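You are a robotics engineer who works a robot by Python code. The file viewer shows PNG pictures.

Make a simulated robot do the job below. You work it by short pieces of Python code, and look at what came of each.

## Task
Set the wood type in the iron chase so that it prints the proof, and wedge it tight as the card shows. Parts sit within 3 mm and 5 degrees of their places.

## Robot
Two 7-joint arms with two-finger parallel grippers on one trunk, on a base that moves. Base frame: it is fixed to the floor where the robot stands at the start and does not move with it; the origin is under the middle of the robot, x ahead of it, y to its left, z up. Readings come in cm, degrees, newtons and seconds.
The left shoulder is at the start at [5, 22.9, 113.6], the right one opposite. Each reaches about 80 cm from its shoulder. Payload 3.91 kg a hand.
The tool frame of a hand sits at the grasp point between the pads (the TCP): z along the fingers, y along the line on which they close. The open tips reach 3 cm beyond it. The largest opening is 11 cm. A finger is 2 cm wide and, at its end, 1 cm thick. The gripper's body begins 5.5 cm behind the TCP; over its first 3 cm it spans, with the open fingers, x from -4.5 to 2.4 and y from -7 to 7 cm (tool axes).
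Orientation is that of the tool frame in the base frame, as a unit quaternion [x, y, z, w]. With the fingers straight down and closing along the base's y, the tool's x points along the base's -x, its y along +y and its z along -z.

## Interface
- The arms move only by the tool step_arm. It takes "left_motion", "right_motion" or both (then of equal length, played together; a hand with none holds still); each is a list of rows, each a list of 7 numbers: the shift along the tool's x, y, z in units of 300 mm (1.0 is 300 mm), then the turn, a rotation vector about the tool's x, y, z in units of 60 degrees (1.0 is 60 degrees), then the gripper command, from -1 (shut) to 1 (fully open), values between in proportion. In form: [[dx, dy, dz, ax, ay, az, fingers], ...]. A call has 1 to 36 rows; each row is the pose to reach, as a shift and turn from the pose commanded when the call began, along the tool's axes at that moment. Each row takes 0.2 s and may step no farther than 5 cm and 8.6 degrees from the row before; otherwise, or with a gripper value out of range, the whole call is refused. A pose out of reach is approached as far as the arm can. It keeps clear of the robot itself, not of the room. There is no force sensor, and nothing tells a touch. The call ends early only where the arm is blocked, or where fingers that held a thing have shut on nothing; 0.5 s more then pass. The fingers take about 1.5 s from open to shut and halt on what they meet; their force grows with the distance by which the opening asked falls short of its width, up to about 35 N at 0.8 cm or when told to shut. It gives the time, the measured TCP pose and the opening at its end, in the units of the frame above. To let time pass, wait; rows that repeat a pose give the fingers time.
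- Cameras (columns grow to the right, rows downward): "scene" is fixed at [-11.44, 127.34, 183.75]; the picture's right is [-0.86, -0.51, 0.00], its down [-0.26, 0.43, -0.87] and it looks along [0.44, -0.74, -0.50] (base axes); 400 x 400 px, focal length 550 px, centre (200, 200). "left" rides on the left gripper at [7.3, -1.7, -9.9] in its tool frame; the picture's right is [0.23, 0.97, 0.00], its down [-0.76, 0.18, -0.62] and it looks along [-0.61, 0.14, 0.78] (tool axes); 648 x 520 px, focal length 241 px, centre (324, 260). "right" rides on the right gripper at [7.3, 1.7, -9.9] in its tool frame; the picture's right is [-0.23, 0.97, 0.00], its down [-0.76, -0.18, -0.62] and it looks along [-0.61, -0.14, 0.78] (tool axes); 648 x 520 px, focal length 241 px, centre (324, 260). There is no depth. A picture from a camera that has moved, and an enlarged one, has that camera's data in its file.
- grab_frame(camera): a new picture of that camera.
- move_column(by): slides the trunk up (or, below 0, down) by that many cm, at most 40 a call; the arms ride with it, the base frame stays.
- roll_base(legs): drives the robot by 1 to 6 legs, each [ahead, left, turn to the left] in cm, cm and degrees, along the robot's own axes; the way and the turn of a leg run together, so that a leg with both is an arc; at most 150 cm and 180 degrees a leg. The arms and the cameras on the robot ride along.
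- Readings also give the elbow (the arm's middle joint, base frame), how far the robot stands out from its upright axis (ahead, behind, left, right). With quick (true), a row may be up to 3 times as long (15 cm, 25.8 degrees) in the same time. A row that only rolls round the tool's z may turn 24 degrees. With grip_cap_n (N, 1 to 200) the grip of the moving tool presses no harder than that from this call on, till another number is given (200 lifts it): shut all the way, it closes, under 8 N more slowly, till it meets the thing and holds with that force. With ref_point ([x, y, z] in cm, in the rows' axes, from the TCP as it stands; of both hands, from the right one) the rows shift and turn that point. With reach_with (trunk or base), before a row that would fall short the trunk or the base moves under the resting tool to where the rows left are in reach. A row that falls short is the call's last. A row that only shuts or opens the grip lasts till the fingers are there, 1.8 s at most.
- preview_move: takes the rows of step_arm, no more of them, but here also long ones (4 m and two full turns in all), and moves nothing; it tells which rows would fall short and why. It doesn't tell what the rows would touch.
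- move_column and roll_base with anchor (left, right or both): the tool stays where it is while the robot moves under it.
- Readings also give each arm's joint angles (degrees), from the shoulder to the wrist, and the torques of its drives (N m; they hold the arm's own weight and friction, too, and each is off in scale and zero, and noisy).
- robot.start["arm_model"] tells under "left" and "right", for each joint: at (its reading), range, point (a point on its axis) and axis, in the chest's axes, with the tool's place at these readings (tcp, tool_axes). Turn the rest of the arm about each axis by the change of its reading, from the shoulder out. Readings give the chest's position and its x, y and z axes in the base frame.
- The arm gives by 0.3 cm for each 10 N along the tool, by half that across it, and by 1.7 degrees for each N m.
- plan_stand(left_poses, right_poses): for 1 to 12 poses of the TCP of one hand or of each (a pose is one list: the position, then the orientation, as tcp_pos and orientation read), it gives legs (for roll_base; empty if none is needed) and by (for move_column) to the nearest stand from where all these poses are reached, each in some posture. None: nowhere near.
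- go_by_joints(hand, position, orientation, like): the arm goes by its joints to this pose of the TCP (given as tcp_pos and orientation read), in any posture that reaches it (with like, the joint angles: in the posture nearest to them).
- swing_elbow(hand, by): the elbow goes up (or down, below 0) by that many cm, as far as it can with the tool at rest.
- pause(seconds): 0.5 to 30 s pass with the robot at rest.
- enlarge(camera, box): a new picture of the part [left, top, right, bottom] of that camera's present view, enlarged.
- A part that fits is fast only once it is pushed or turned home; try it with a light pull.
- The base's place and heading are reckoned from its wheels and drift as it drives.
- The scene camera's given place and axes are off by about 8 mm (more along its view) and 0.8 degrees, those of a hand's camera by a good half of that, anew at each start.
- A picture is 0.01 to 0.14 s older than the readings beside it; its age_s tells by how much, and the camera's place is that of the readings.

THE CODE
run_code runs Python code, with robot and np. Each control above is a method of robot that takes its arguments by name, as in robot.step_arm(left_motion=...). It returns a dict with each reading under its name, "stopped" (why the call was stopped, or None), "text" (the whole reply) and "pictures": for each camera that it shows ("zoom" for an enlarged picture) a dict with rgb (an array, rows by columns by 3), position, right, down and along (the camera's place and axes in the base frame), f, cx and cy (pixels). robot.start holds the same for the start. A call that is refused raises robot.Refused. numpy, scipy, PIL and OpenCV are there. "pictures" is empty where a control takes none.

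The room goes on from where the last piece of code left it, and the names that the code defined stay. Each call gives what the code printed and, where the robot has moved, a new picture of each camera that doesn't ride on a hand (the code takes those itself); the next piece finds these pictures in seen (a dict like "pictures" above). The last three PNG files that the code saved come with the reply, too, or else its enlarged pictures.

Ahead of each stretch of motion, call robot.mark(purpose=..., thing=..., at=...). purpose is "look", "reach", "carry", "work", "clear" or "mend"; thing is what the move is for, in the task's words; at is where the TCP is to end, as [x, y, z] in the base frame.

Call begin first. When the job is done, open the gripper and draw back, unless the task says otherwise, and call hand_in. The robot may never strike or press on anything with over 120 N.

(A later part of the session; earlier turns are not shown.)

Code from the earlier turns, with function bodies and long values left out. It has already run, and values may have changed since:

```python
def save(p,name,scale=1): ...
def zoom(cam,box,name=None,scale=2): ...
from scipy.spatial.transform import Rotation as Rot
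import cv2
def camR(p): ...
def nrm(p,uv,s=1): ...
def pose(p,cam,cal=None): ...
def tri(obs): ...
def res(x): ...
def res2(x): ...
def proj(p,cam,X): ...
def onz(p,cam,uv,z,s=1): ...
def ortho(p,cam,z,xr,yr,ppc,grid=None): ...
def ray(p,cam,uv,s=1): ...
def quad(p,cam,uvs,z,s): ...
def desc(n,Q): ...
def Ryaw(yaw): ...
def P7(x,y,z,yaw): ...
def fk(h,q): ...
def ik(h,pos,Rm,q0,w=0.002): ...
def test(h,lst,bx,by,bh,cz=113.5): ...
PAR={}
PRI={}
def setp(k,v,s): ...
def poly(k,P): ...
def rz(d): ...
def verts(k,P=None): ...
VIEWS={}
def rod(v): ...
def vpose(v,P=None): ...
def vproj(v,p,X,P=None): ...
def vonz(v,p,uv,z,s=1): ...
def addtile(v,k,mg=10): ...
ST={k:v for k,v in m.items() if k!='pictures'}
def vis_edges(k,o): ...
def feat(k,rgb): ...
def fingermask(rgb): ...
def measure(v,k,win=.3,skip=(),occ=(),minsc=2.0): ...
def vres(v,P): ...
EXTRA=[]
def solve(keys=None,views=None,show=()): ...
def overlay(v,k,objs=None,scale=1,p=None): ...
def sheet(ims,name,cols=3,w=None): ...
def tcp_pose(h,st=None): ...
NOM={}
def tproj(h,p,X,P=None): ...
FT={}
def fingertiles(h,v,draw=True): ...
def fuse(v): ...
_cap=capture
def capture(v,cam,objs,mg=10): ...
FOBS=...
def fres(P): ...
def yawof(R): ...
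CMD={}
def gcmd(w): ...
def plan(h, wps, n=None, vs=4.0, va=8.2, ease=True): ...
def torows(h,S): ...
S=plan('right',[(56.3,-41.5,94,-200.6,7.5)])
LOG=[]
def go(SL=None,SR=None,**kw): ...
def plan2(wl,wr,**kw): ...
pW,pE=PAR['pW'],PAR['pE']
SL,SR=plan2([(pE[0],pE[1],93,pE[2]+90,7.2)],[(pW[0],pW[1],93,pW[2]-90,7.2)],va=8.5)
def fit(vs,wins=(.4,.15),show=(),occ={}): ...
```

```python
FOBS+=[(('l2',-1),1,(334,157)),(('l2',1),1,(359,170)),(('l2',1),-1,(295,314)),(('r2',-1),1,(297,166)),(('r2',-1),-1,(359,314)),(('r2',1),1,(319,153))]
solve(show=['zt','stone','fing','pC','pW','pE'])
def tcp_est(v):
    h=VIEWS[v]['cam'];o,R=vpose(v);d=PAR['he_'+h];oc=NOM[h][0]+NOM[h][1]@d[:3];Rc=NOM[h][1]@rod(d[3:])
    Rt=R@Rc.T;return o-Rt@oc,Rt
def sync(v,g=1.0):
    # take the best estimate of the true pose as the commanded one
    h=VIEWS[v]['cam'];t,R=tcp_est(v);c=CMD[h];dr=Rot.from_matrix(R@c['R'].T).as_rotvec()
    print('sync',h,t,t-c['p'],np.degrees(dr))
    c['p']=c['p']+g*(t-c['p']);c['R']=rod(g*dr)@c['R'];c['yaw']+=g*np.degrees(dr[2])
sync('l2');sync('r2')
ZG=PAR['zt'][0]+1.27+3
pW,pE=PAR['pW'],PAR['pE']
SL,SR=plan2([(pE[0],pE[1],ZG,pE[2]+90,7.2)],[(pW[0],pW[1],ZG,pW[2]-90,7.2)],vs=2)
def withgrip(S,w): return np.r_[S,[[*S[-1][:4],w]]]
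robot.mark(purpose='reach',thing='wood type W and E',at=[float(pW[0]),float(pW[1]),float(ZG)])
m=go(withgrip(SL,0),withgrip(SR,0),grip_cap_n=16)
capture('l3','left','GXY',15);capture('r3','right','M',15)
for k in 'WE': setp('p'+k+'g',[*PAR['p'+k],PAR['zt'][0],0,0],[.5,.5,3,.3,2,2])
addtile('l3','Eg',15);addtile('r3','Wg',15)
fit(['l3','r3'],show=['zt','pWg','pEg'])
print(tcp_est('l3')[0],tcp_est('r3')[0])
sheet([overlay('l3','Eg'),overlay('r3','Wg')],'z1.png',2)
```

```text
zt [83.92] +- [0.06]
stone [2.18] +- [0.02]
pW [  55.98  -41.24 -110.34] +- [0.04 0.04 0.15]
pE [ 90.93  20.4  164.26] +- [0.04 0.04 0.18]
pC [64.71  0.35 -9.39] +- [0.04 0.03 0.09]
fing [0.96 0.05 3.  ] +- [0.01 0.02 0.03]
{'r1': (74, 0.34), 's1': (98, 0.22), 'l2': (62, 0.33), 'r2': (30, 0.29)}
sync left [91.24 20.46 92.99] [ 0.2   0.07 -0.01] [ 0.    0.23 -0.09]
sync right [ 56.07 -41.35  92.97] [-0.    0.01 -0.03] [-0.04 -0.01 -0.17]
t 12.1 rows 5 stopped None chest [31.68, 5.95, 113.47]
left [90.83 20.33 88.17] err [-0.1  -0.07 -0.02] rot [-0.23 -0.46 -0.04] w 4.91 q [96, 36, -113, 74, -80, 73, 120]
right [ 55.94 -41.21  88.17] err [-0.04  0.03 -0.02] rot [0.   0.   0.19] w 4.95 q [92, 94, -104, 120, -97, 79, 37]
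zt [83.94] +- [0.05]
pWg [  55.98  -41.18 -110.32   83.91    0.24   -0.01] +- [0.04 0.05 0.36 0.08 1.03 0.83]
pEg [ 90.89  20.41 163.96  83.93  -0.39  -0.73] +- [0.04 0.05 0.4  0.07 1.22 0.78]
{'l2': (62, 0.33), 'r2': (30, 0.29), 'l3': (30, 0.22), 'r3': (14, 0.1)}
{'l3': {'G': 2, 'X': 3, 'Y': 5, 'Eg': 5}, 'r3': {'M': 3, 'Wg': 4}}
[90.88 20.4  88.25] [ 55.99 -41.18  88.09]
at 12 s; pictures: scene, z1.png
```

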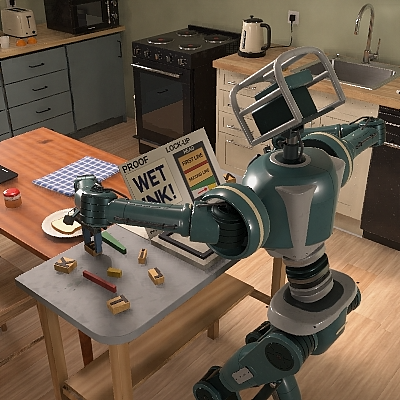

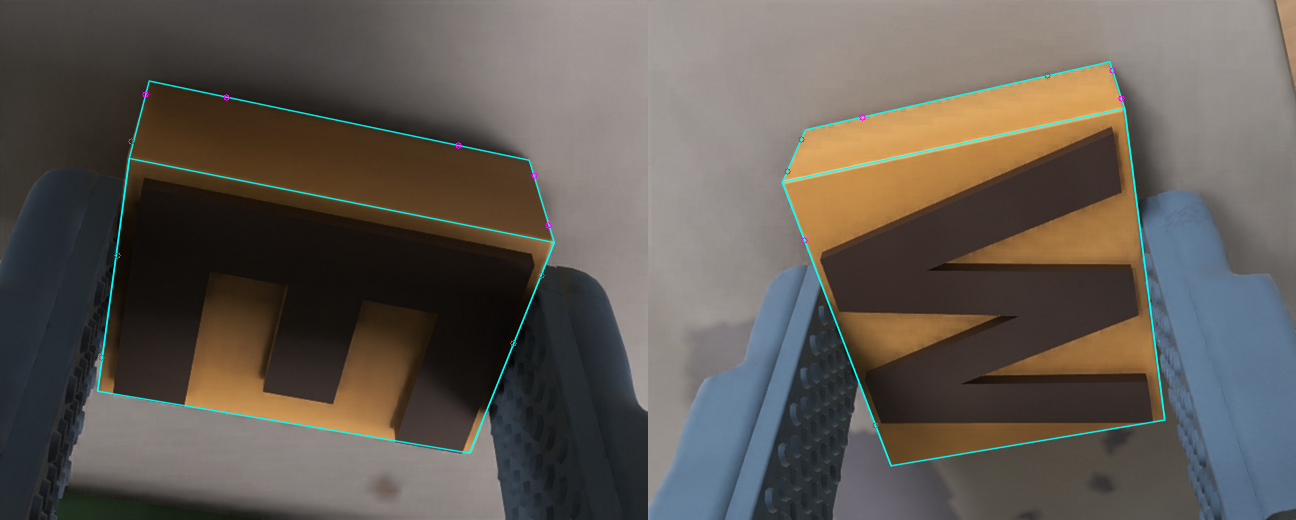

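```python
def cf(a,b,k='pC'):
    p=PAR[k];return (rz(p[2])@[a,b,0])[:2]+p[:2]
def tocf(X,k='pC'):
    p=PAR[k];X=np.asarray(X,float);return np.r_[rz(-p[2])[:2,:2]@(X[:2]-p[:2]),X[2:]]
def ZS(): return PAR['zt'][0]+PAR['stone'][0]
def sync(v,g=1.0,gr=.4):
    h=VIEWS[v]['cam'];t,R=tcp_est(v);c=CMD[h];dr=Rot.from_matrix(R@c['R'].T).as_rotvec()
    print('sync',h,t,t-c['p'],np.degrees(dr))
    c['p']=c['p']+g*(t-c['p']);c['R']=rod(gr*dr)@c['R'];c['yaw']+=gr*np.degrees(dr[2])
def objpose(k):
    p=PAR['p'+k];return np.array([p[0],p[1],p[3]]),rz(p[2])@Rot.from_euler('xy',p[4:6],degrees=True).as_matrix()
def inhand(v,k):
    t,R=tcp_est(v);o,Ro=objpose(k);return R.T@(o-t),R.T@Ro
def predict(v,k,ih,sd=(.5,.5,3,.3,2,2)):
    t,R=tcp_est(v);o=t+R@ih[0];e=Rot.from_matrix(R@ih[1]).as_euler('xyz',degrees=True)
    setp('p'+k,[o[0],o[1],e[2],o[2],e[0],e[1]],sd)
for k in('Wg','Eg'): PRI['p'+k][1][3:]=[.04,.3,.3];PRI['p'+k][0][3]=PAR['zt'][0]
solve()
IH={'W':inhand('r3','Wg'),'E':inhand('l3','Eg')};print(IH['W'][0],IH['E'][0],PAR['chd'])
sync('l3',.5);sync('r3',.5)
HC=PAR['pC'][2];cl,cr=CMD['left'],CMD['right']
tw=cf(5.1,-3.55)
SL,SR=plan2([(*cl['p'][:2],94.5,cl['yaw'],0),(*cf(5.5,23),94.5,135,0)],[(*cr['p'][:2],94,cr['yaw'],0),(*cf(5.1,-6),94,HC-90,0),(*tw,92.1,HC-90,0)])
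print(robot.preview_move(left_motion=torows('left',SL),right_motion=torows('right',SR))['text'])
robot.mark(purpose='carry',thing='wood type W',at=[float(tw[0]),float(tw[1]),90.3])
m=go(SL,SR)
capture('r4','right','CIM',10)
predict('r4','Wh',IH['W'],(.3,.3,2,.06,.5,.5));addtile('r4','Wh',25)
fit(['r4'],show=['zt','stone','pC','chd','pWh','v_r4'],occ={'C':['Wh'],'I':['Wh'],'M':['Wh']})
print([tocf(x) for x in verts('Wh')[:4]],ZS())
sheet([overlay('r4','C',['C','Wh','I','M'],2,VIEWS['r4']['full'])],'z1.png')
```

```text
[-0.01  0.01  4.16] [ 0.01 -0.02  4.31] [15.58 12.96  1.48  1.57  2.19  1.04]
sync left [90.88 20.4  88.25] [-0.05 -0.    0.06] [-0.2  -0.46 -0.07]
sync right [ 55.99 -41.18  88.09] [ 0.01  0.06 -0.1 ] [ 0.01 -0.    0.1 ]
every row is in reach
t 16.0 rows 17 stopped None chest [31.69, 6.0, 113.34]
left [73.74 22.17 94.45] err [-0.14  0.04 -0.05] rot [ 0.12 -0.3   0.08] w 4.91 q [108, 57, -111, 121, -85, 80, 26]
right [69.05 -4.   92.12] err [-0.1  -0.01  0.02] rot [-0.01 -0.16  0.24] w 4.89 q [95, 22, -100, 109, -88, 81, -5]
zt [83.94] +- [0.03]
stone [2.19] +- [0.02]
chd [15.59 12.95  1.49  1.57  2.19  1.04] +- [0.05 0.02 0.01 0.05 0.02 0.02]
pC [64.68  0.34 -9.41] +- [0.04 0.02 0.07]
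v_r4 [ 0.04 -0.02 -0.04  0.03  0.03  0.01] +- [0.03 0.03 0.03 0.07 0.07 0.07]
pWh [69.14 -3.99 -9.43 87.94 -0.   -0.1 ] +- [0.03 0.03 0.21 0.04 0.44 0.42]
{'r2': (30, 0.29), 'l3': (30, 0.21), 'r3': (14, 0.09), 'r4': (20, 0.16)}
{'r4': {'C': 5, 'I': 0, 'M': 0, 'Wh': 5}}
[array([ 7.6 , -6.33, 87.95]), array([ 7.6 , -0.76, 87.95]), array([ 2.63, -0.75, 87.94]), array([ 2.63, -6.33, 87.94])] 86.12352704440876
at 16 s; pictures: scene, z1.png
```

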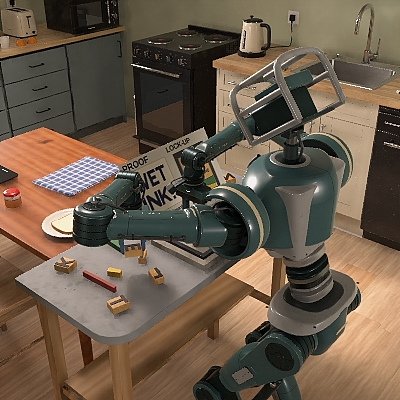

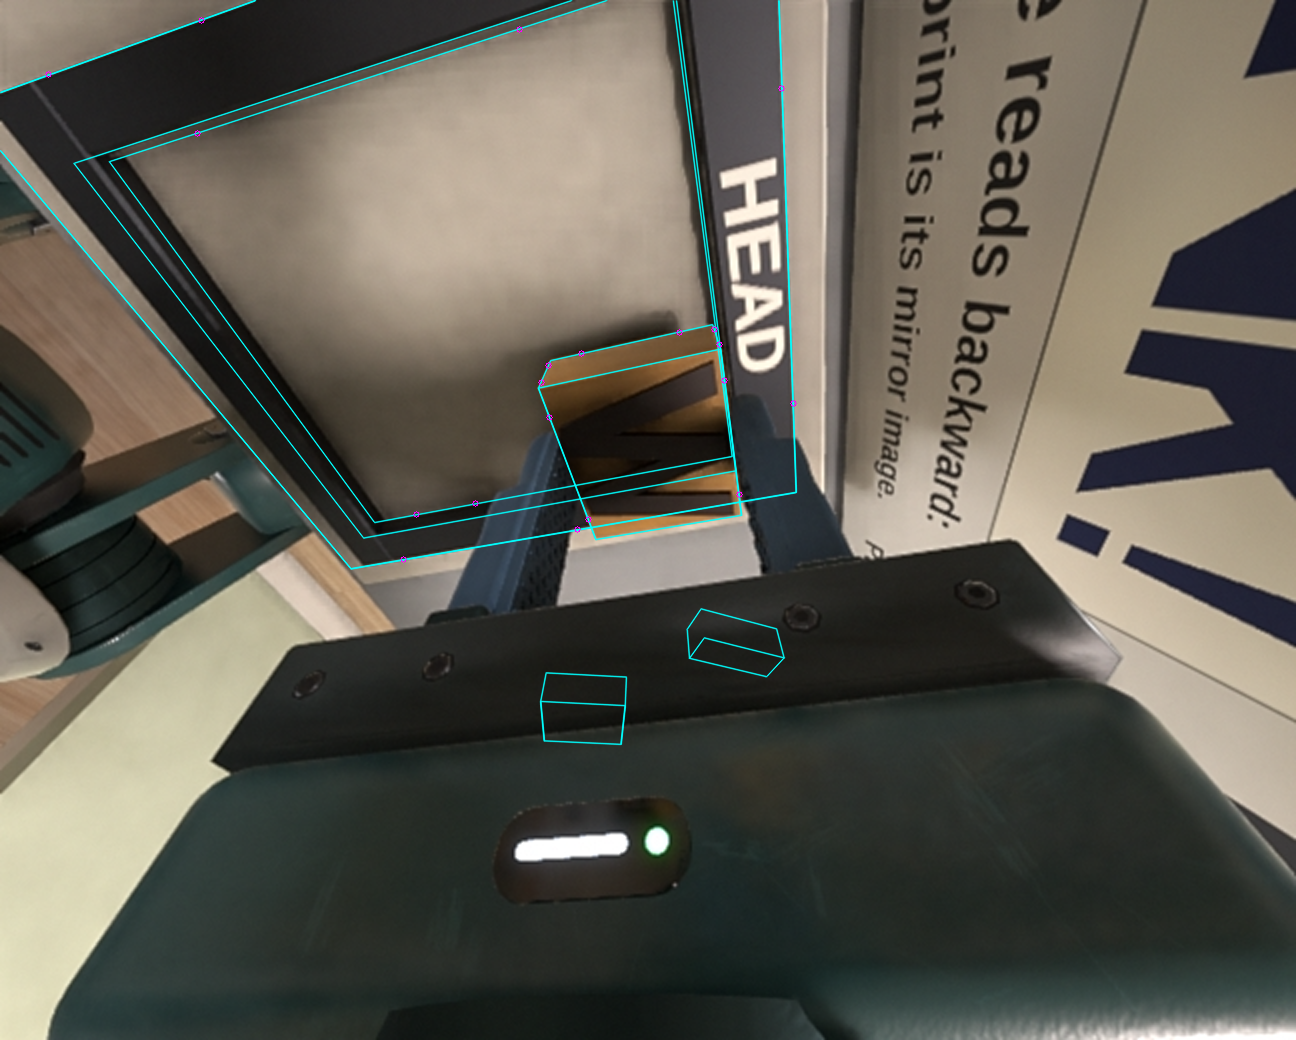

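```python
def cortho(v,z,ar,br,ppc,live=True,gam=.6,grid=1,objs=(),split=(1,1)):
    # plan view in chase axes (head up), at height z
    V=VIEWS[v];A=ar[1]-(np.arange(int((ar[1]-ar[0])*ppc))+.5)/ppc;B=br[1]-(np.arange(int((br[1]-br[0])*ppc))+.5)/ppc
    X=np.stack(list(np.meshgrid(A,B,indexing='ij'))+[np.zeros((len(A),len(B)))],-1)@rz(PAR['pC'][2]).T+[*PAR['pC'][:2],z]
    im=np.zeros((len(A),len(B),3),np.uint8);fu=V['full'];H,W=fu['rgb'].shape[:2]
    for ia in np.array_split(np.arange(len(A)),split[0]):
        for ib in np.array_split(np.arange(len(B)),split[1]):
            sl=np.s_[ia[0]:ia[-1]+1,ib[0]:ib[-1]+1];p=fu
            if live:
                uv=vproj(v,fu,X[sl]).reshape(-1,2);lo=np.clip(uv.min(0)-2,0,[W,H]);hi=np.clip(uv.max(0)+2,0,[W,H])
                if (hi-lo).min()>8 and (hi-lo)[0]<.85*W and (hi-lo)[1]<.85*H: p=zoom(V['cam'],[int(lo[0]),int(lo[1]),int(np.ceil(hi[0])),int(np.ceil(hi[1]))])
            uv=vproj(v,p,X[sl]).astype(np.float32)-.5
            im[sl]=cv2.remap(np.ascontiguousarray(p['rgb']).astype(np.uint8),uv[...,0],uv[...,1],cv2.INTER_CUBIC)
    im=np.ascontiguousarray((255*(im/255.)**gam).astype(np.uint8))
    for a in np.arange(np.ceil(ar[0]),ar[1],grid):
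        y=int((ar[1]-a)*ppc);cv2.putText(im,'%g'%a,(2,y+4),0,.4,(0,255,255),1)
        for b in np.arange(np.ceil(br[0]),br[1],grid):
            x=int((br[1]-b)*ppc);cv2.drawMarker(im,(x,y),(0,255,255),0,5,1)
    for b in np.arange(np.ceil(br[0]),br[1],grid): cv2.putText(im,'%g'%b,(int((br[1]-b)*ppc)-6,12),0,.4,(0,255,255),1)
    for k in objs:
        q=np.array([tocf(x) for x in verts(k)[-4:]]);cv2.polylines(im,[(np.c_[br[1]-q[:,1],ar[1]-q[:,0]]*ppc*16-8).astype(np.int32)],True,(255,0,255),1,cv2.LINE_AA,4)
    return im
sheet([cortho('r4',ZS()+1.0,(-10,11),(-9,9),50,split=(2,2))],'z1.png')
```

```text
at 16 s; pictures: z1.png
```

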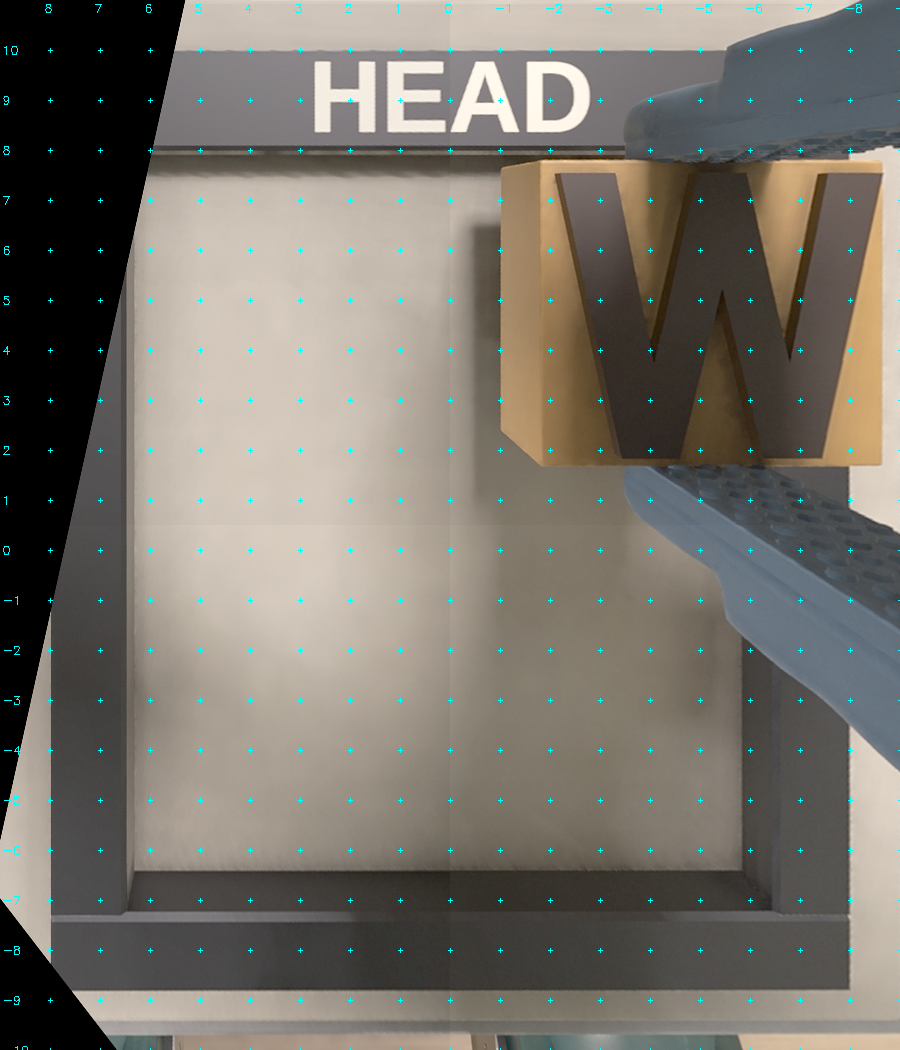

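```python
c0=cf(.35,0);setp('pC',[c0[0],c0[1],PAR['pC'][2]],[2,2,10]);setp('chd',[15.26,13.0,1.5,1.5,2.0,1.0],[.05,.03,.02,.02,.02,.02])
_meas=measure
def measure(v,k,win=.3,skip=(),occ=(),minsc=2.0):
    if k[0]=='C': skip=tuple(skip)+((8,9),)
    return _meas(v,k,win,skip,occ,minsc)
for v in('l1','r1','s1','r2'): print(measure(v,'C',.15))
print(measure('r4','C',.15,occ=['Wh']))
solve(show=['zt','stone','pC','chd','pWh'])
print([tocf(x) for x in verts('Wh')[:4]],ZS())
def grip_for(ih,a,b,z,ang=0,yaw0=0):
    # TCP pose that puts the held part's origin at chase (a,b), bottom z, turned ang from the chase
    R0=Ryaw(0).as_matrix()@ih[1];y=PAR['pC'][2]+ang-np.degrees(np.arctan2(R0[1,0],R0[0,0]));y+=360*round((yaw0-y)/360)
    return (*(np.r_[cf(a,b),z]-Ryaw(y).as_matrix()@ih[0]),y)
ih=inhand('r4','Wh');sync('r4',1,.5)
HA=PAR['chd'][0]/2;y0=CMD['right']['yaw']
S=np.array([(*grip_for(ih,HA-2.5-da,-3.7+db,ZS()+dz,0,y0),0) for da,db,dz in[(.28,.15,1.2),(.18,.12,.55),(.08,.04,.15),(.04,.01,0.0)]])
print(S)
robot.mark(purpose='carry',thing='wood type W',at=[float(x) for x in S[-1,:3]])
m=go(None,np.r_[S,S[-1:],[[*S[-1,:4],6.4]]])
capture('r5','right','C',10)
setp('pWs',[*cf(HA-2.55,-3.7),PAR['pC'][2]],[.5,.5,3]);addtile('r5','Ws',25)
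fit(['r5'],show=['zt','stone','pC','chd','pWs','v_r5'],occ={'C':['Ws']})
print([tocf(x) for x in verts('Ws')[:4]],tcp_est('r5')[0])
sheet([overlay('r5','Ws'),cortho('r5',ZS()+1.0,(-1,10),(-9,3),47)],'z1.png')
```

```text
4
5
7
4
7
zt [83.94] +- [0.03]
stone [2.19] +- [0.02]
chd [15.25 12.96  1.5   1.5   2.    1.02] +- [0.03 0.02 0.01 0.01 0.02 0.01]
pC [65.05  0.28 -9.4 ] +- [0.03 0.02 0.07]
pWh [69.16 -3.99 -9.43 87.95 -0.   -0.1 ] +- [0.03 0.03 0.21 0.04 0.44 0.42]
{'r2': (34, 0.29), 'l3': (30, 0.21), 'r3': (14, 0.1), 'r4': (24, 0.23)}
[array([ 7.24, -6.33, 87.95]), array([ 7.24, -0.75, 87.95]), array([ 2.27, -0.75, 87.94]), array([ 2.26, -6.33, 87.94])] 86.12990777233342
sync right [69.12 -4.   92.07] [-0.02 -0.   -0.03] [-0.03 -0.21  0.18]
[[ 69.23  -4.02  91.46 -99.21   0.  ]
 [ 69.32  -4.07  90.81 -99.21   0.  ]
 [ 69.41  -4.16  90.41 -99.21   0.  ]
 [ 69.44  -4.2   90.26 -99.21   0.  ]]
t 17.4 rows 6 stopped None chest [31.69, 6.01, 113.34]
left [73.75 22.16 94.47] err [-0.13  0.03 -0.03] rot [ 0.12 -0.3   0.33] w 4.91 q [108, 57, -111, 121, -85, 80, 26]
right [69.44 -4.29 90.26] err [-0.   -0.09  0.  ] rot [ 0.07 -0.09 -0.12] w 6.38 q [93, 22, -101, 108, -90, 80, -6]
zt [83.94] +- [0.03]
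stone [2.19] +- [0.02]
chd [15.25 12.95  1.5   1.5   2.    1.02] +- [0.03 0.01 0.01 0.01 0.02 0.01]
pC [65.05  0.28 -9.41] +- [0.03 0.02 0.07]
v_r5 [ 0.    0.03 -0.04 -0.02 -0.01 -0.02] +- [0.03 0.03 0.03 0.07 0.07 0.07]
pWs [69.45 -4.15 -9.51] +- [0.03 0.03 0.21]
{'l3': (30, 0.21), 'r3': (14, 0.11), 'r4': (24, 0.18), 'r5': (22, 0.25)}
{'r5': {'C': 6, 'Ws': 5}}
[array([ 7.55, -6.45, 86.13]), array([ 7.56, -0.87, 86.13]), array([ 2.59, -0.86, 86.13]), array([ 2.58, -6.44, 86.13])] [69.38 -4.25 90.23]
at 17 s; pictures: scene, z1.png
```

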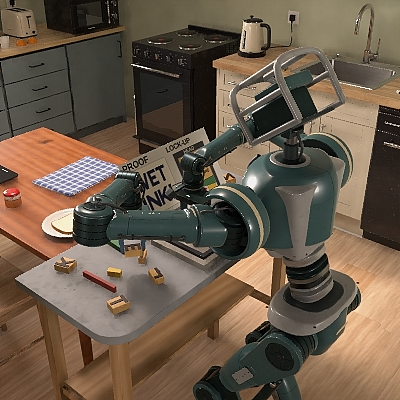

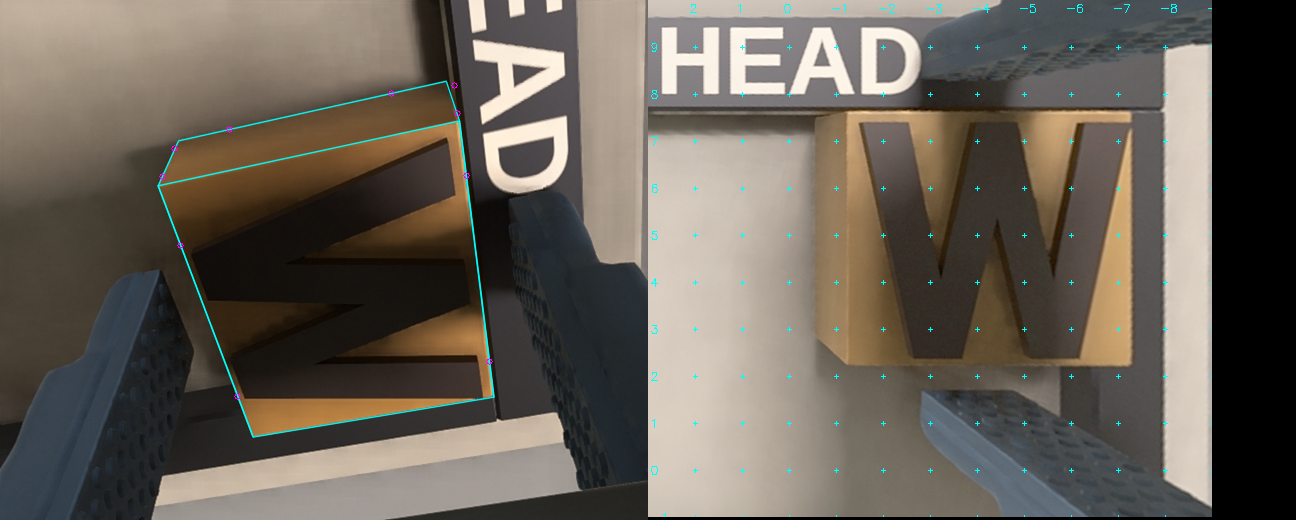

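```python
def hold(h,n): c=CMD[h];return np.repeat([[*c['p'],c['yaw'],c['w']]],n,0)
sync('r5',.6,.3)
pI=PAR['pI'];cr=CMD['right'];HC=PAR['pC'][2]
SR=plan('right',[(*cr['p'][:2],94.5,cr['yaw'],6.6),(pI[0],pI[1],93,pI[2]-90,7.0)])
ge=grip_for(IH['E'],HA-2.8,1.15,ZS()+2.6,0,80)
SL=np.r_[hold('left',2),plan('left',[(*cf(HA-2.8,5),94.2,ge[3],0),(*ge,0)])]
n=max(len(SL),len(SR));pad=lambda S,n:np.r_[S,np.repeat(S[-1:],n-len(S),0)]
print(robot.preview_move(left_motion=torows('left',pad(SL,n)),right_motion=torows('right',pad(SR,n)))['text'])
robot.mark(purpose='carry',thing='wood type E',at=[float(ge[0]),float(ge[1]),90.4])
m=go(SL,SR)
capture('l6','left','C',10);capture('r6','right','IM',15)
predict('l6','Eh',IH['E'],(.3,.3,2,.06,.5,.5));addtile('l6','Eh',25);addtile('l6','Ws',15)
fit(['l6','r6'],show=['zt','stone','pC','chd','pEh','pWs','pI','v_l6','v_r6'],occ={'C':['Eh','Ws']})
print([tocf(x) for x in verts('Eh')[:4]],[tocf(x) for x in verts('Ws')[:4]],ZS())
sheet([overlay('l6','C',['C','Eh','Ws'],1,VIEWS['l6']['full']),overlay('r6','I',['I','M'],1,VIEWS['r6']['full']),overlay('l6','Eh'),overlay('r6','I')],'z1.png',2)
```

```text
sync right [69.38 -4.25 90.23] [-0.06 -0.05 -0.03] [ 0.05  0.   -0.13]
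every row is in reach
t 20.0 rows 11 stopped None chest [31.57, 5.98, 113.49]
left [69.94  0.45 92.9 ] err [-0.04 -0.19 -0.14] rot [ 0.15 -0.17  0.32] w 4.91 q [100, 17, -104, 106, -84, 77, -3]
right [ 67.88 -20.21  93.06] err [-0.08  0.09  0.06] rot [0.06 0.15 0.37] w 7.03 q [99, 51, -103, 117, -88, 82, 8]
zt [83.93] +- [0.03]
stone [2.19] +- [0.01]
chd [15.25 12.96  1.5   1.51  2.    1.02] +- [0.02 0.01 0.01 0.01 0.02 0.01]
pI [ 67.95 -20.3  -42.82] +- [0.02 0.02 0.15]
pC [65.05  0.28 -9.42] +- [0.02 0.02 0.06]
pWs [69.46 -4.14 -9.44] +- [0.02 0.02 0.16]
v_l6 [ 0.01  0.03  0.04 -0.   -0.02  0.02] +- [0.03 0.03 0.03 0.07 0.06 0.06]
v_r6 [ 0.05 -0.01  0.02  0.04  0.08 -0.  ] +- [0.03 0.03 0.03 0.06 0.06 0.07]
pEh [69.91  0.45 -8.87 88.62 -0.08 -0.78] +- [0.02 0.03 0.34 0.04 0.48 0.41]
{'r4': (24, 0.2), 'r5': (22, 0.26), 'l6': (34, 0.25), 'r6': (16, 0.2)}
{'l6': {'C': 7, 'Eh': 5, 'Ws': 5}, 'r6': {'I': 6, 'M': 2}}
[array([ 7.27, -0.69, 88.66]), array([ 7.24,  2.68, 88.66]), array([ 2.26,  2.63, 88.59]), array([ 2.3 , -0.74, 88.59])] [array([ 7.56, -6.42, 86.12]), array([ 7.56, -0.86, 86.12]), array([ 2.59, -0.86, 86.12]), array([ 2.58, -6.42, 86.12])] 86.11937717547733
at 20 s; pictures: scene, z1.png
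```

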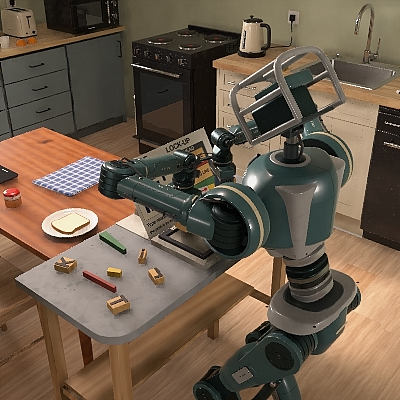

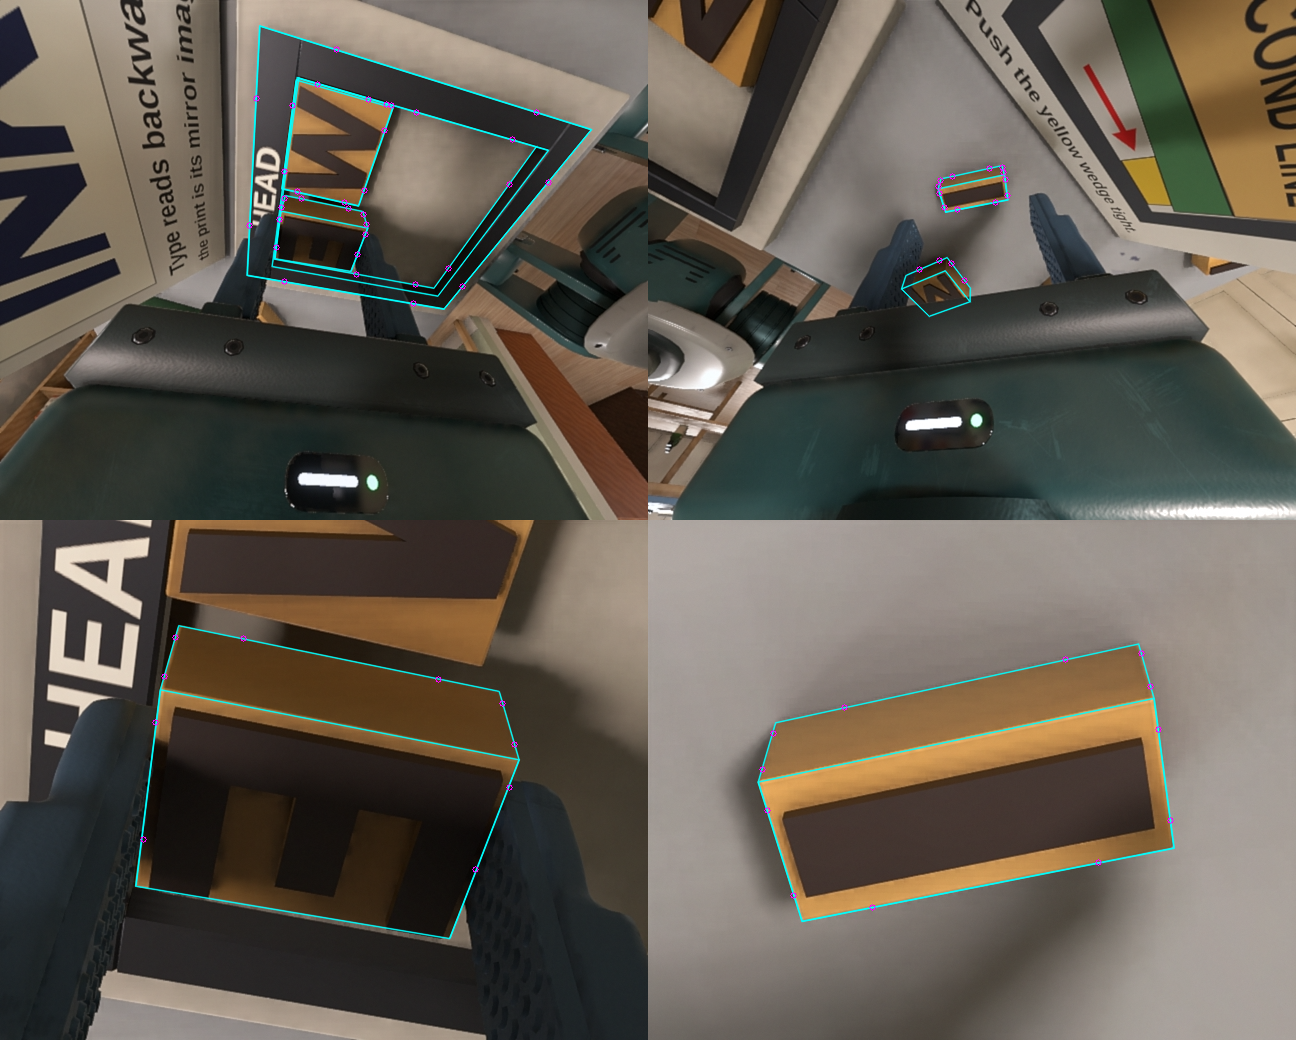

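```python
ih=inhand('l6','Eh');sync('l6',.7,.5);y0=CMD['left']['yaw']
S=np.array([(*grip_for(ih,HA-2.5-da,.8+db,ZS()+dz,0,y0),0) for da,db,dz in[(.3,.25,1.8),(.25,.22,.9),(.14,.12,.3),(.06,.02,.08),(.05,-.02,0.02)]])
robot.mark(purpose='carry',thing='wood type E',at=[float(x) for x in S[-1,:3]])
m=go(np.r_[S,S[-1:],[[*S[-1,:4],6.4]]])
capture('l7','left','C',10)
setp('pEs',[*cf(HA-2.55,.8),PAR['pC'][2]],[.5,.5,3]);addtile('l7','Es',25)
fit(['l7'],wins=(.2,.1),show=['pEs','v_l7'],occ={'C':['Ws','Es']})
print([tocf(x) for x in verts('Es')[:4]],tcp_est('l7')[0])
sheet([cortho('l7',ZS()+2.0,(1,10),(-8,8),70,objs=['Ws','Es'],split=(1,2))],'z1.png')
pT=PAR['pT'];cl=CMD['left']
for y in(pT[2]+90,pT[2]+270):
    SL=plan('left',[(*cl['p'][:2],94.5,cl['yaw'],6.6),(pT[0],pT[1],93,y,7.0)]);print(y,robot.preview_move(left_motion=torows('left',SL))['text'])
```

```text
sync left [69.87  0.46 92.94] [-0.1  -0.18 -0.1 ] [ 0.13 -0.21  0.3 ]
t 21.7 rows 7 stopped None chest [31.57, 5.98, 113.49]
left [70.28  0.24 90.35] err [ 0.12  0.01 -0.1 ] rot [ 0.15 -0.18  0.16] w 6.45 q [97, 16, -106, 104, -86, 75, -3]
right [ 67.88 -20.22  93.05] err [-0.08  0.08  0.05] rot [0.06 0.15 0.37] w 7.03 q [99, 51, -103, 117, -88, 82, 8]
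v_l7 [ 0.05 -0.04  0.03  0.03  0.    0.04] +- [0.03 0.03 0.03 0.07 0.06 0.06]
pEs [70.1  -0.34 -9.2 ] +- [0.03 0.12 0.55]
{'r5': (22, 0.23), 'l6': (34, 0.26), 'r6': (16, 0.19), 'l7': (18, 0.2)}
{'l7': {'C': 6, 'Es': 3}}
[array([ 7.57, -1.46, 86.13]), array([ 7.56,  1.91, 86.13]), array([ 2.58,  1.89, 86.13]), array([ 2.59, -1.48, 86.13])] [70.19  0.26 90.34]
-24.911596471565943 every row is in reach
155.08840352843407 every row is in reach
at 22 s; pictures: scene, z1.png
```

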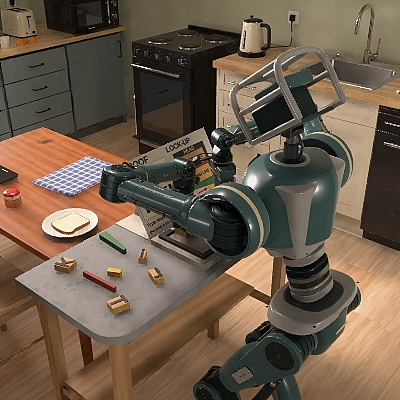

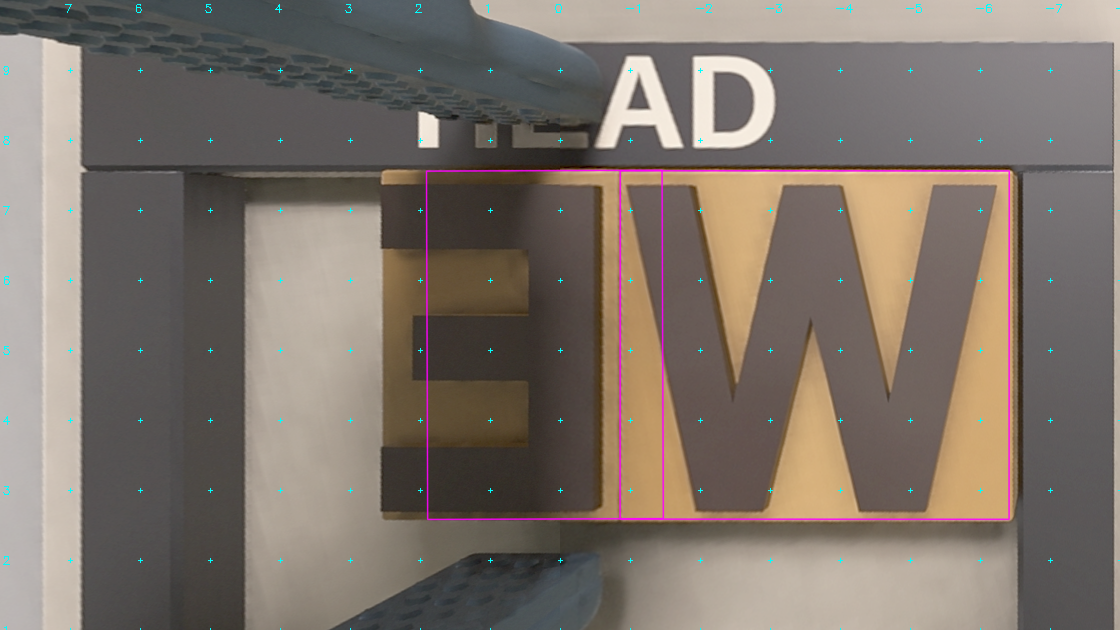

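```python
VIEWS['l7']['obs'].pop('Es');VIEWS['l7']['tiles'].pop('Es');setp('pEs',[*cf(HA-2.55,.85),PAR['pC'][2]],[.05,.05,.5])
sync('l7',.6,.3);pT=PAR['pT'];cl=CMD['left']
SL=plan('left',[(*cl['p'][:2],94.5,cl['yaw'],6.6),(pT[0],pT[1],92.5,pT[2]+90,7.0)])
robot.mark(purpose='reach',thing='wood type T',at=[float(pT[0]),float(pT[1]),88.2])
m=go(SL)
capture('l8','left','TLRYXC',15)
fit(['l8'],show=['pT','v_l8','zt'])
sheet([overlay('l8','T',list('TLRYXC'),1,VIEWS['l8']['full']),overlay('l8','T')],'z1.png',2)
```

```text
sync left [70.19  0.26 90.34] [ 0.03  0.04 -0.11] [ 0.08 -0.14  0.15]
t 25.2 rows 15 stopped None chest [31.57, 5.98, 113.52]
left [67.68 37.66 92.53] err [0.15 0.06 0.03] rot [ 0.09 -0.14 -0.27] w 7.02 q [101, 93, -106, 131, -93, 87, -158]
right [ 67.87 -20.22  93.06] err [-0.09  0.08  0.06] rot [0.06 0.15 0.37] w 7.03 q [99, 51, -103, 117, -88, 82, 8]
zt [83.93] +- [0.03]
pT [  67.51   37.64 -114.91] +- [0.03 0.03 0.15]
v_l8 [-0.05  0.02  0.04  0.   -0.03  0.11] +- [0.03 0.03 0.03 0.06 0.06 0.05]
{'l6': (34, 0.25), 'r6': (16, 0.2), 'l7': (12, 0.24), 'l8': (32, 0.29)}
{'l8': {'T': 6, 'L': 4, 'R': 4, 'Y': 1, 'X': 0, 'C': 1}}
at 25 s; pictures: scene, z1.png
```

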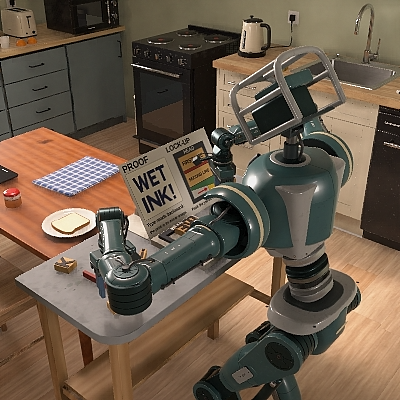

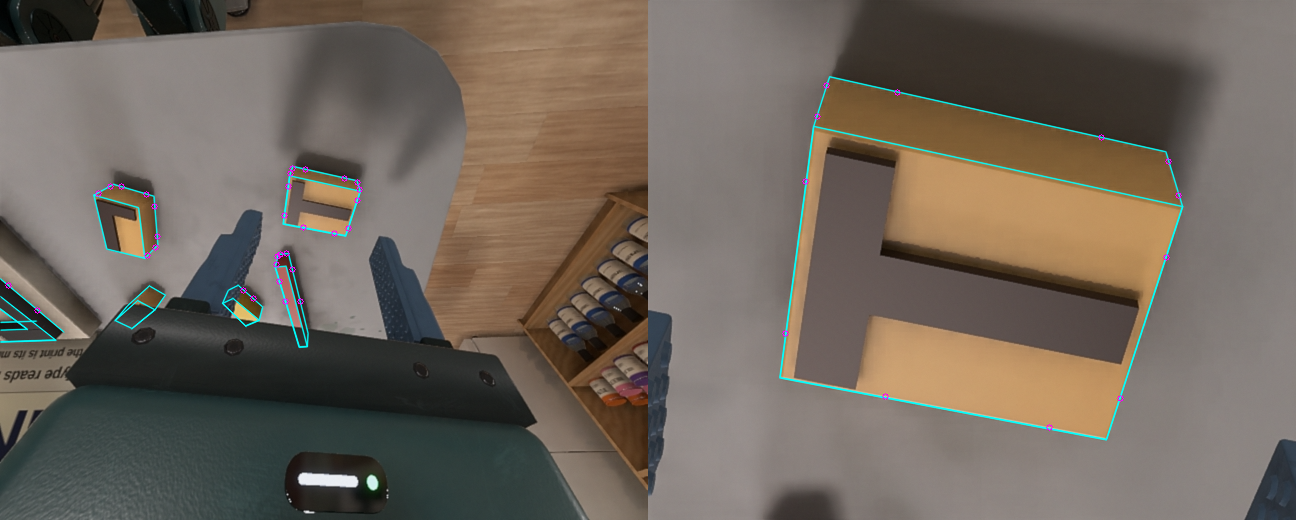

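```python
sync('l8',.7,.4);pT=PAR['pT'];ZG=PAR['zt'][0]+1.3+3
SL=plan('left',[(pT[0],pT[1],ZG,pT[2]+90,7.0)],vs=2)
m=go(withgrip(SL,0))
def after_grip(v,h,k,others):
    capture(v,h,others,15);setp('p'+k+'g',[*PAR['p'+k],PAR['zt'][0],0,0],[.5,.5,3,.04,.3,.3]);addtile(v,k+'g',15)
    fit([v],wins=(.25,.1),show=['p'+k+'g'],occ={q:[k+'g'] for q in others});IH[k]=inhand(v,k+'g');print('inhand',IH[k][0],Rot.from_matrix(IH[k][1]).as_euler('xyz',degrees=True))
    sync(v,.5,.3);return overlay(v,k+'g')
im1=after_grip('l9','left','T','LR')
assert 4.6<ST['left_width']<5.2 and np.abs(IH['T'][0][:2]).max()<.4
cl=CMD['left'];g=grip_for(IH['T'],HA-2.8,4.75,ZS()+2.7,0,80)
SL=plan('left',[(*cl['p'][:2],94.2,cl['yaw'],0),(*cf(HA-2.8,8),94.2,g[3],0),(*g,0)])
robot.mark(purpose='carry',thing='wood type T',at=[float(g[0]),float(g[1]),90.4])
m=go(SL)
capture('l10','left','C',10)
predict('l10','Th',IH['T'],(.3,.3,2,.06,.5,.5));addtile('l10','Th',25)
fit(['l10'],wins=(.25,.1),show=['pC','chd','pTh','v_l10'],occ={'C':['Th','Ws','Es']})
print([tocf(x) for x in verts('Th')[:4]],ZS())
sheet([im1,overlay('l10','Th'),overlay('l10','C',['C','Th','Ws','Es'],1,VIEWS['l10']['full']),cortho('l10',ZS()+2.0,(-2,10),(-8,8),40,objs=['Ws','Es'])],'z1.png',2)
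```

```text
sync left [67.73 37.58 92.56] [ 0.19 -0.02  0.06] [ 0.11 -0.16 -0.36]
t 27.9 rows 5 stopped None chest [31.57, 5.98, 113.52]
left [67.44 37.8  88.27] err [-0.07  0.16  0.04] rot [ 0.    0.   -0.27] w 4.96 q [96, 93, -109, 130, -99, 80, -157]
right [ 67.88 -20.21  93.06] err [-0.08  0.09  0.06] rot [0.06 0.15 0.37] w 7.03 q [99, 51, -103, 117, -88, 82, 8]
pTg [  67.57   37.75 -115.23   83.94   -0.     -0.  ] +- [0.04 0.03 0.33 0.03 0.3  0.28]
{'r6': (16, 0.2), 'l7': (12, 0.24), 'l8': (32, 0.25), 'l9': (18, 0.17)}
{'l9': {'L': 3, 'R': 2, 'Tg': 4}}
inhand [-0.09 -0.    4.32] [179.97  -0.03 -89.88]
sync left [67.49 37.8  88.26] [-0.02  0.16  0.02] [-0.04 -0.01 -0.2 ]
t 31.6 rows 16 stopped None chest [31.6, 6.08, 113.63]
left [70.62  4.03 93.14] err [ 0.05 -0.07 -0.01] rot [-0.24  0.1   0.04] w 4.91 q [101, 24, -104, 110, -84, 77, -6]
right [ 67.87 -20.2   93.05] err [-0.09  0.1   0.05] rot [0.06 0.15 0.37] w 7.03 q [99, 51, -103, 117, -88, 82, 8]
chd [15.26 12.96  1.5   1.51  2.    1.02] +- [0.02 0.01 0.01 0.01 0.02 0.01]
pC [65.04  0.29 -9.4 ] +- [0.02 0.02 0.05]
v_l10 [-0.04  0.02  0.02 -0.03 -0.05 -0.  ] +- [0.03 0.03 0.02 0.07 0.06 0.07]
pTh [70.66  4.08 -9.31 88.84 -0.24  0.05] +- [0.02 0.03 0.33 0.04 0.47 0.43]
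{'l7': (12, 0.25), 'l8': (32, 0.25), 'l9': (18, 0.18), 'l10': (22, 0.15)}
{'l10': {'C': 7, 'Th': 4}}
[array([ 7.41,  2.77, 88.84]), array([ 7.41,  6.55, 88.83]), array([ 2.43,  6.54, 88.83]), array([ 2.43,  2.76, 88.85])] 86.12402839276787
at 32 s; pictures: scene, z1.png
```

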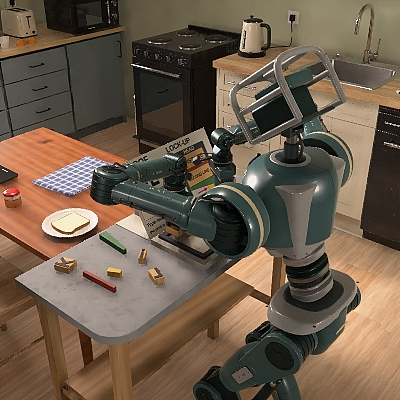

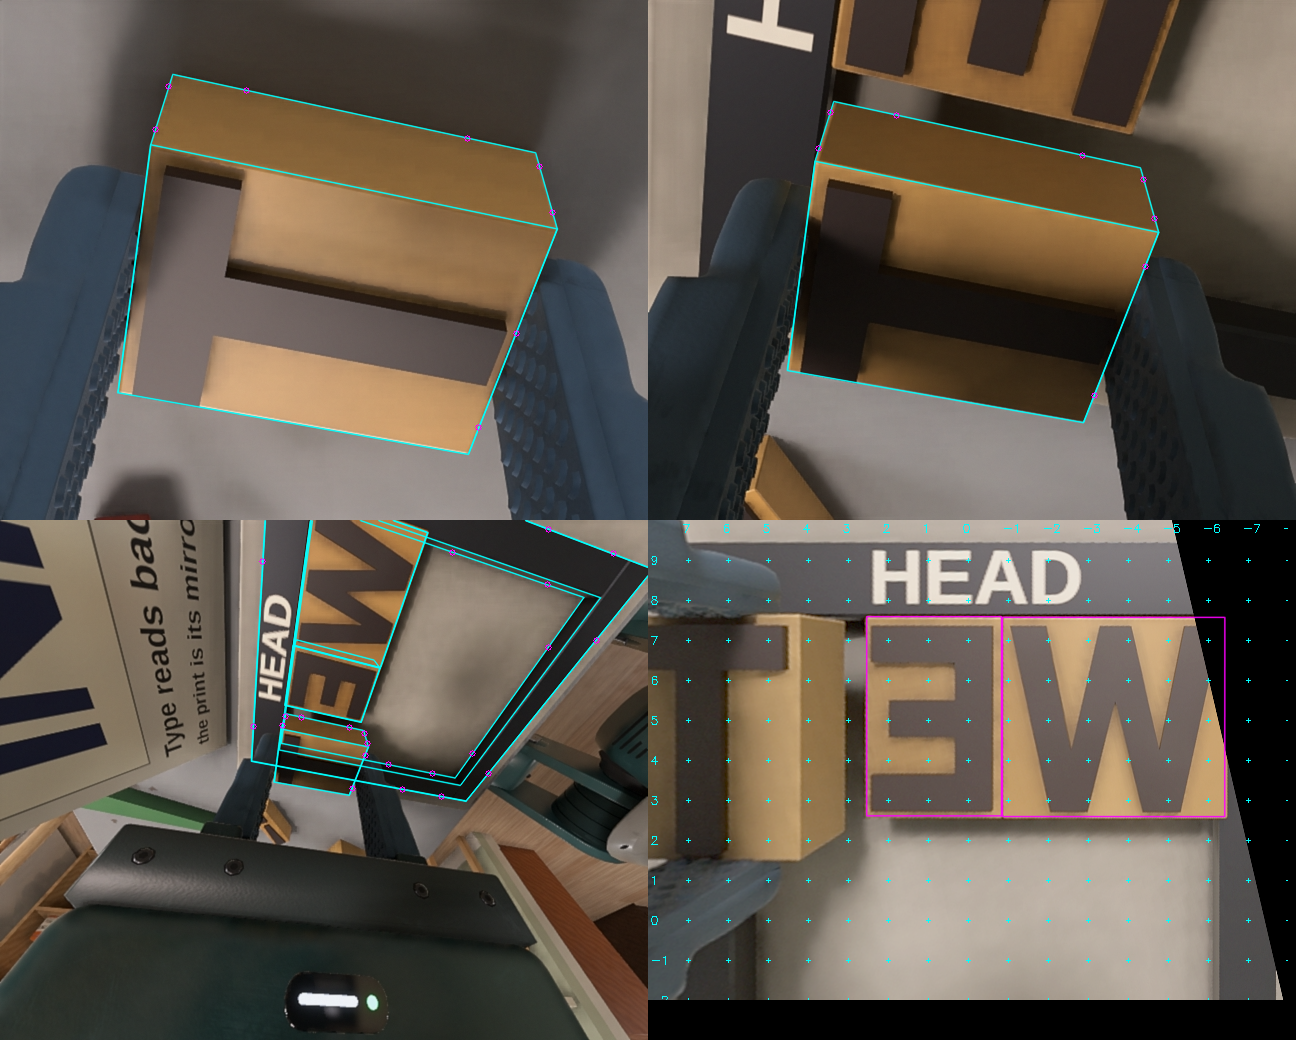

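```python
ih=inhand('l10','Th');sync('l10',.7,.5);y0=CMD['left']['yaw']
S=np.array([(*grip_for(ih,HA-2.5-da,4.46+db,ZS()+dz,0,y0),0) for da,db,dz in[(.27,.2,1.85),(.27,.06,1.45),(.25,0,1.2),(.22,0,.7),(.12,0,.2),(.05,0,0.02)]])
robot.mark(purpose='carry',thing='wood type T',at=[float(x) for x in S[-1,:3]])
m=go(S)
capture('l11','left','C',10)
predict('l11','Tp',ih,(.3,.3,2,.3,2,2));addtile('l11','Tp',25)
measure('l11','C',.15,occ=['Tp','Ws','Es']);solve()
print([tocf(x) for x in verts('Tp')[:4]],ZS())
sheet([overlay('l11','Tp'),cortho('l11',ZS()+2.0,(-1,10),(-5,8),47,objs=['Ws','Es','Tp'])],'z1.png',2)
```

```text
sync left [70.63  3.99 93.15] [ 0.07 -0.11  0.01] [-0.09  0.07  0.11]
t 33.1 rows 6 stopped None chest [31.6, 6.08, 113.63]
left [70.82  3.84 90.48] err [0.07 0.08 0.02] rot [-0.16  0.01  0.02] w 4.91 q [98, 23, -106, 109, -87, 75, -5]
right [ 67.87 -20.21  93.06] err [-0.09  0.09  0.06] rot [0.06 0.15 0.37] w 7.03 q [99, 51, -103, 117, -88, 82, 8]
[array([ 7.59,  2.65, 86.18]), array([ 7.58,  6.43, 86.17]), array([ 2.6 ,  6.42, 86.18]), array([ 2.6 ,  2.64, 86.19])] 86.12597577787042
at 33 s; pictures: scene, z1.png
```

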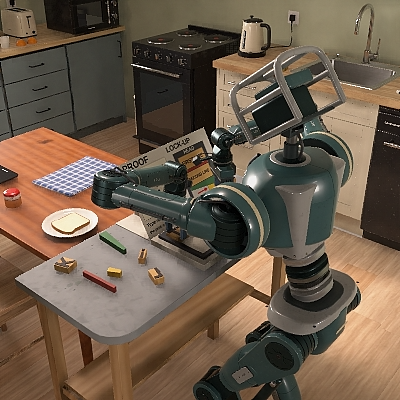

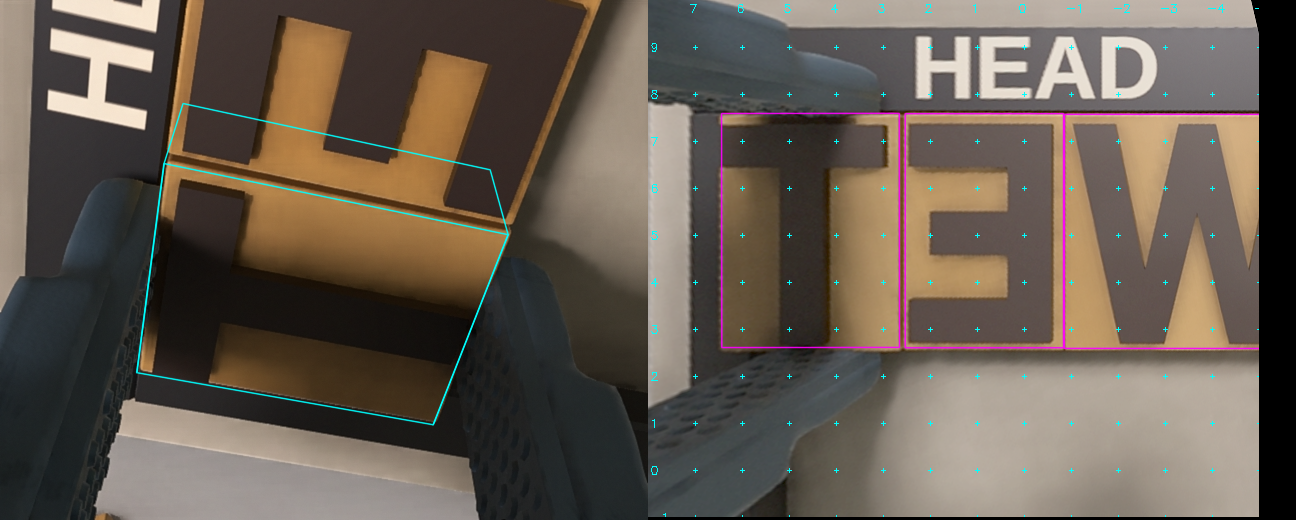

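```python
setp('pTs',[*PAR['pTp'][:3]],[.05,.05,.5]);VIEWS['l11']['tiles'].pop('Tp')
sync('l11',.6,.3);pR=PAR['pR'];cl=CMD['left']
def release_then(h,w,wps,**kw):
    S0_=hold(h,1);S0_[0,4]=w;w0=CMD[h]['w'];CMD[h]['w']=w;S=np.r_[S0_,plan(h,wps,**kw)];CMD[h]['w']=w0;return S
robot.mark(purpose='clear',thing='wood type T',at=[float(x) for x in cl['p']])
S=hold('left',1);S[0,4]=6.4;m=go(S);cl=CMD['left']
robot.mark(purpose='reach',thing='red strip between the lines',at=[float(pR[0]),float(pR[1]),87.8])
m=go(plan('left',[(*cl['p'][:2],94.5,cl['yaw'],6.4),(pR[0],pR[1],92.3,pR[2]+270,3.2)]))
capture('l12','left','RLYXGKC',15)
fit(['l12'],show=['pR','dR','fh','v_l12','zt'],occ={'C':['Ts','Ws','Es']})
sheet([overlay('l12','R',list('RLYXGKC'),1,VIEWS['l12']['full']),overlay('l12','R')],'z1.png',2)
```

```text
sync left [70.75  3.82 90.47] [0.   0.06 0.01] [-0.1   0.12  0.07]
t 33.6 rows 1 stopped None chest [31.6, 6.07, 113.63]
left [70.82  3.84 90.48] err [0.07 0.04 0.02] rot [-0.16  0.01 -0.  ] w 6.39 q [98, 23, -106, 109, -87, 75, -5]
right [ 67.88 -20.21  93.05] err [-0.08  0.09  0.05] rot [0.06 0.15 0.37] w 7.03 q [99, 51, -103, 117, -88, 82, 8]
t 36.8 rows 14 stopped None chest [31.62, 5.92, 113.64]
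left [78.63 32.28 92.37] err [0.   0.03 0.07] rot [-0.24 -0.1  -0.16] w 3.32 q [105, 69, -112, 109, -88, 80, 42]
right [ 67.88 -20.21  93.06] err [-0.08  0.09  0.06] rot [0.06 0.15 0.37] w 7.03 q [99, 51, -103, 117, -88, 82, 8]
zt [83.94] +- [0.02]
fh [1.87] +- [0.01]
dR [ 0.98 12.68] +- [0.01 0.01]
pR [ 78.62  32.23 -96.36] +- [0.02 0.02 0.07]
v_l12 [-0.04 -0.04 -0.01 -0.01  0.03 -0.  ] +- [0.03 0.03 0.02 0.05 0.04 0.04]
{'l9': (18, 0.17), 'l10': (22, 0.17), 'l11': (12, 0.22), 'l12': (60, 0.17)}
{'l12': {'R': 5, 'L': 3, 'Y': 6, 'X': 4, 'G': 4, 'K': 2, 'C': 6}}
at 37 s; pictures: scene, z1.png
```

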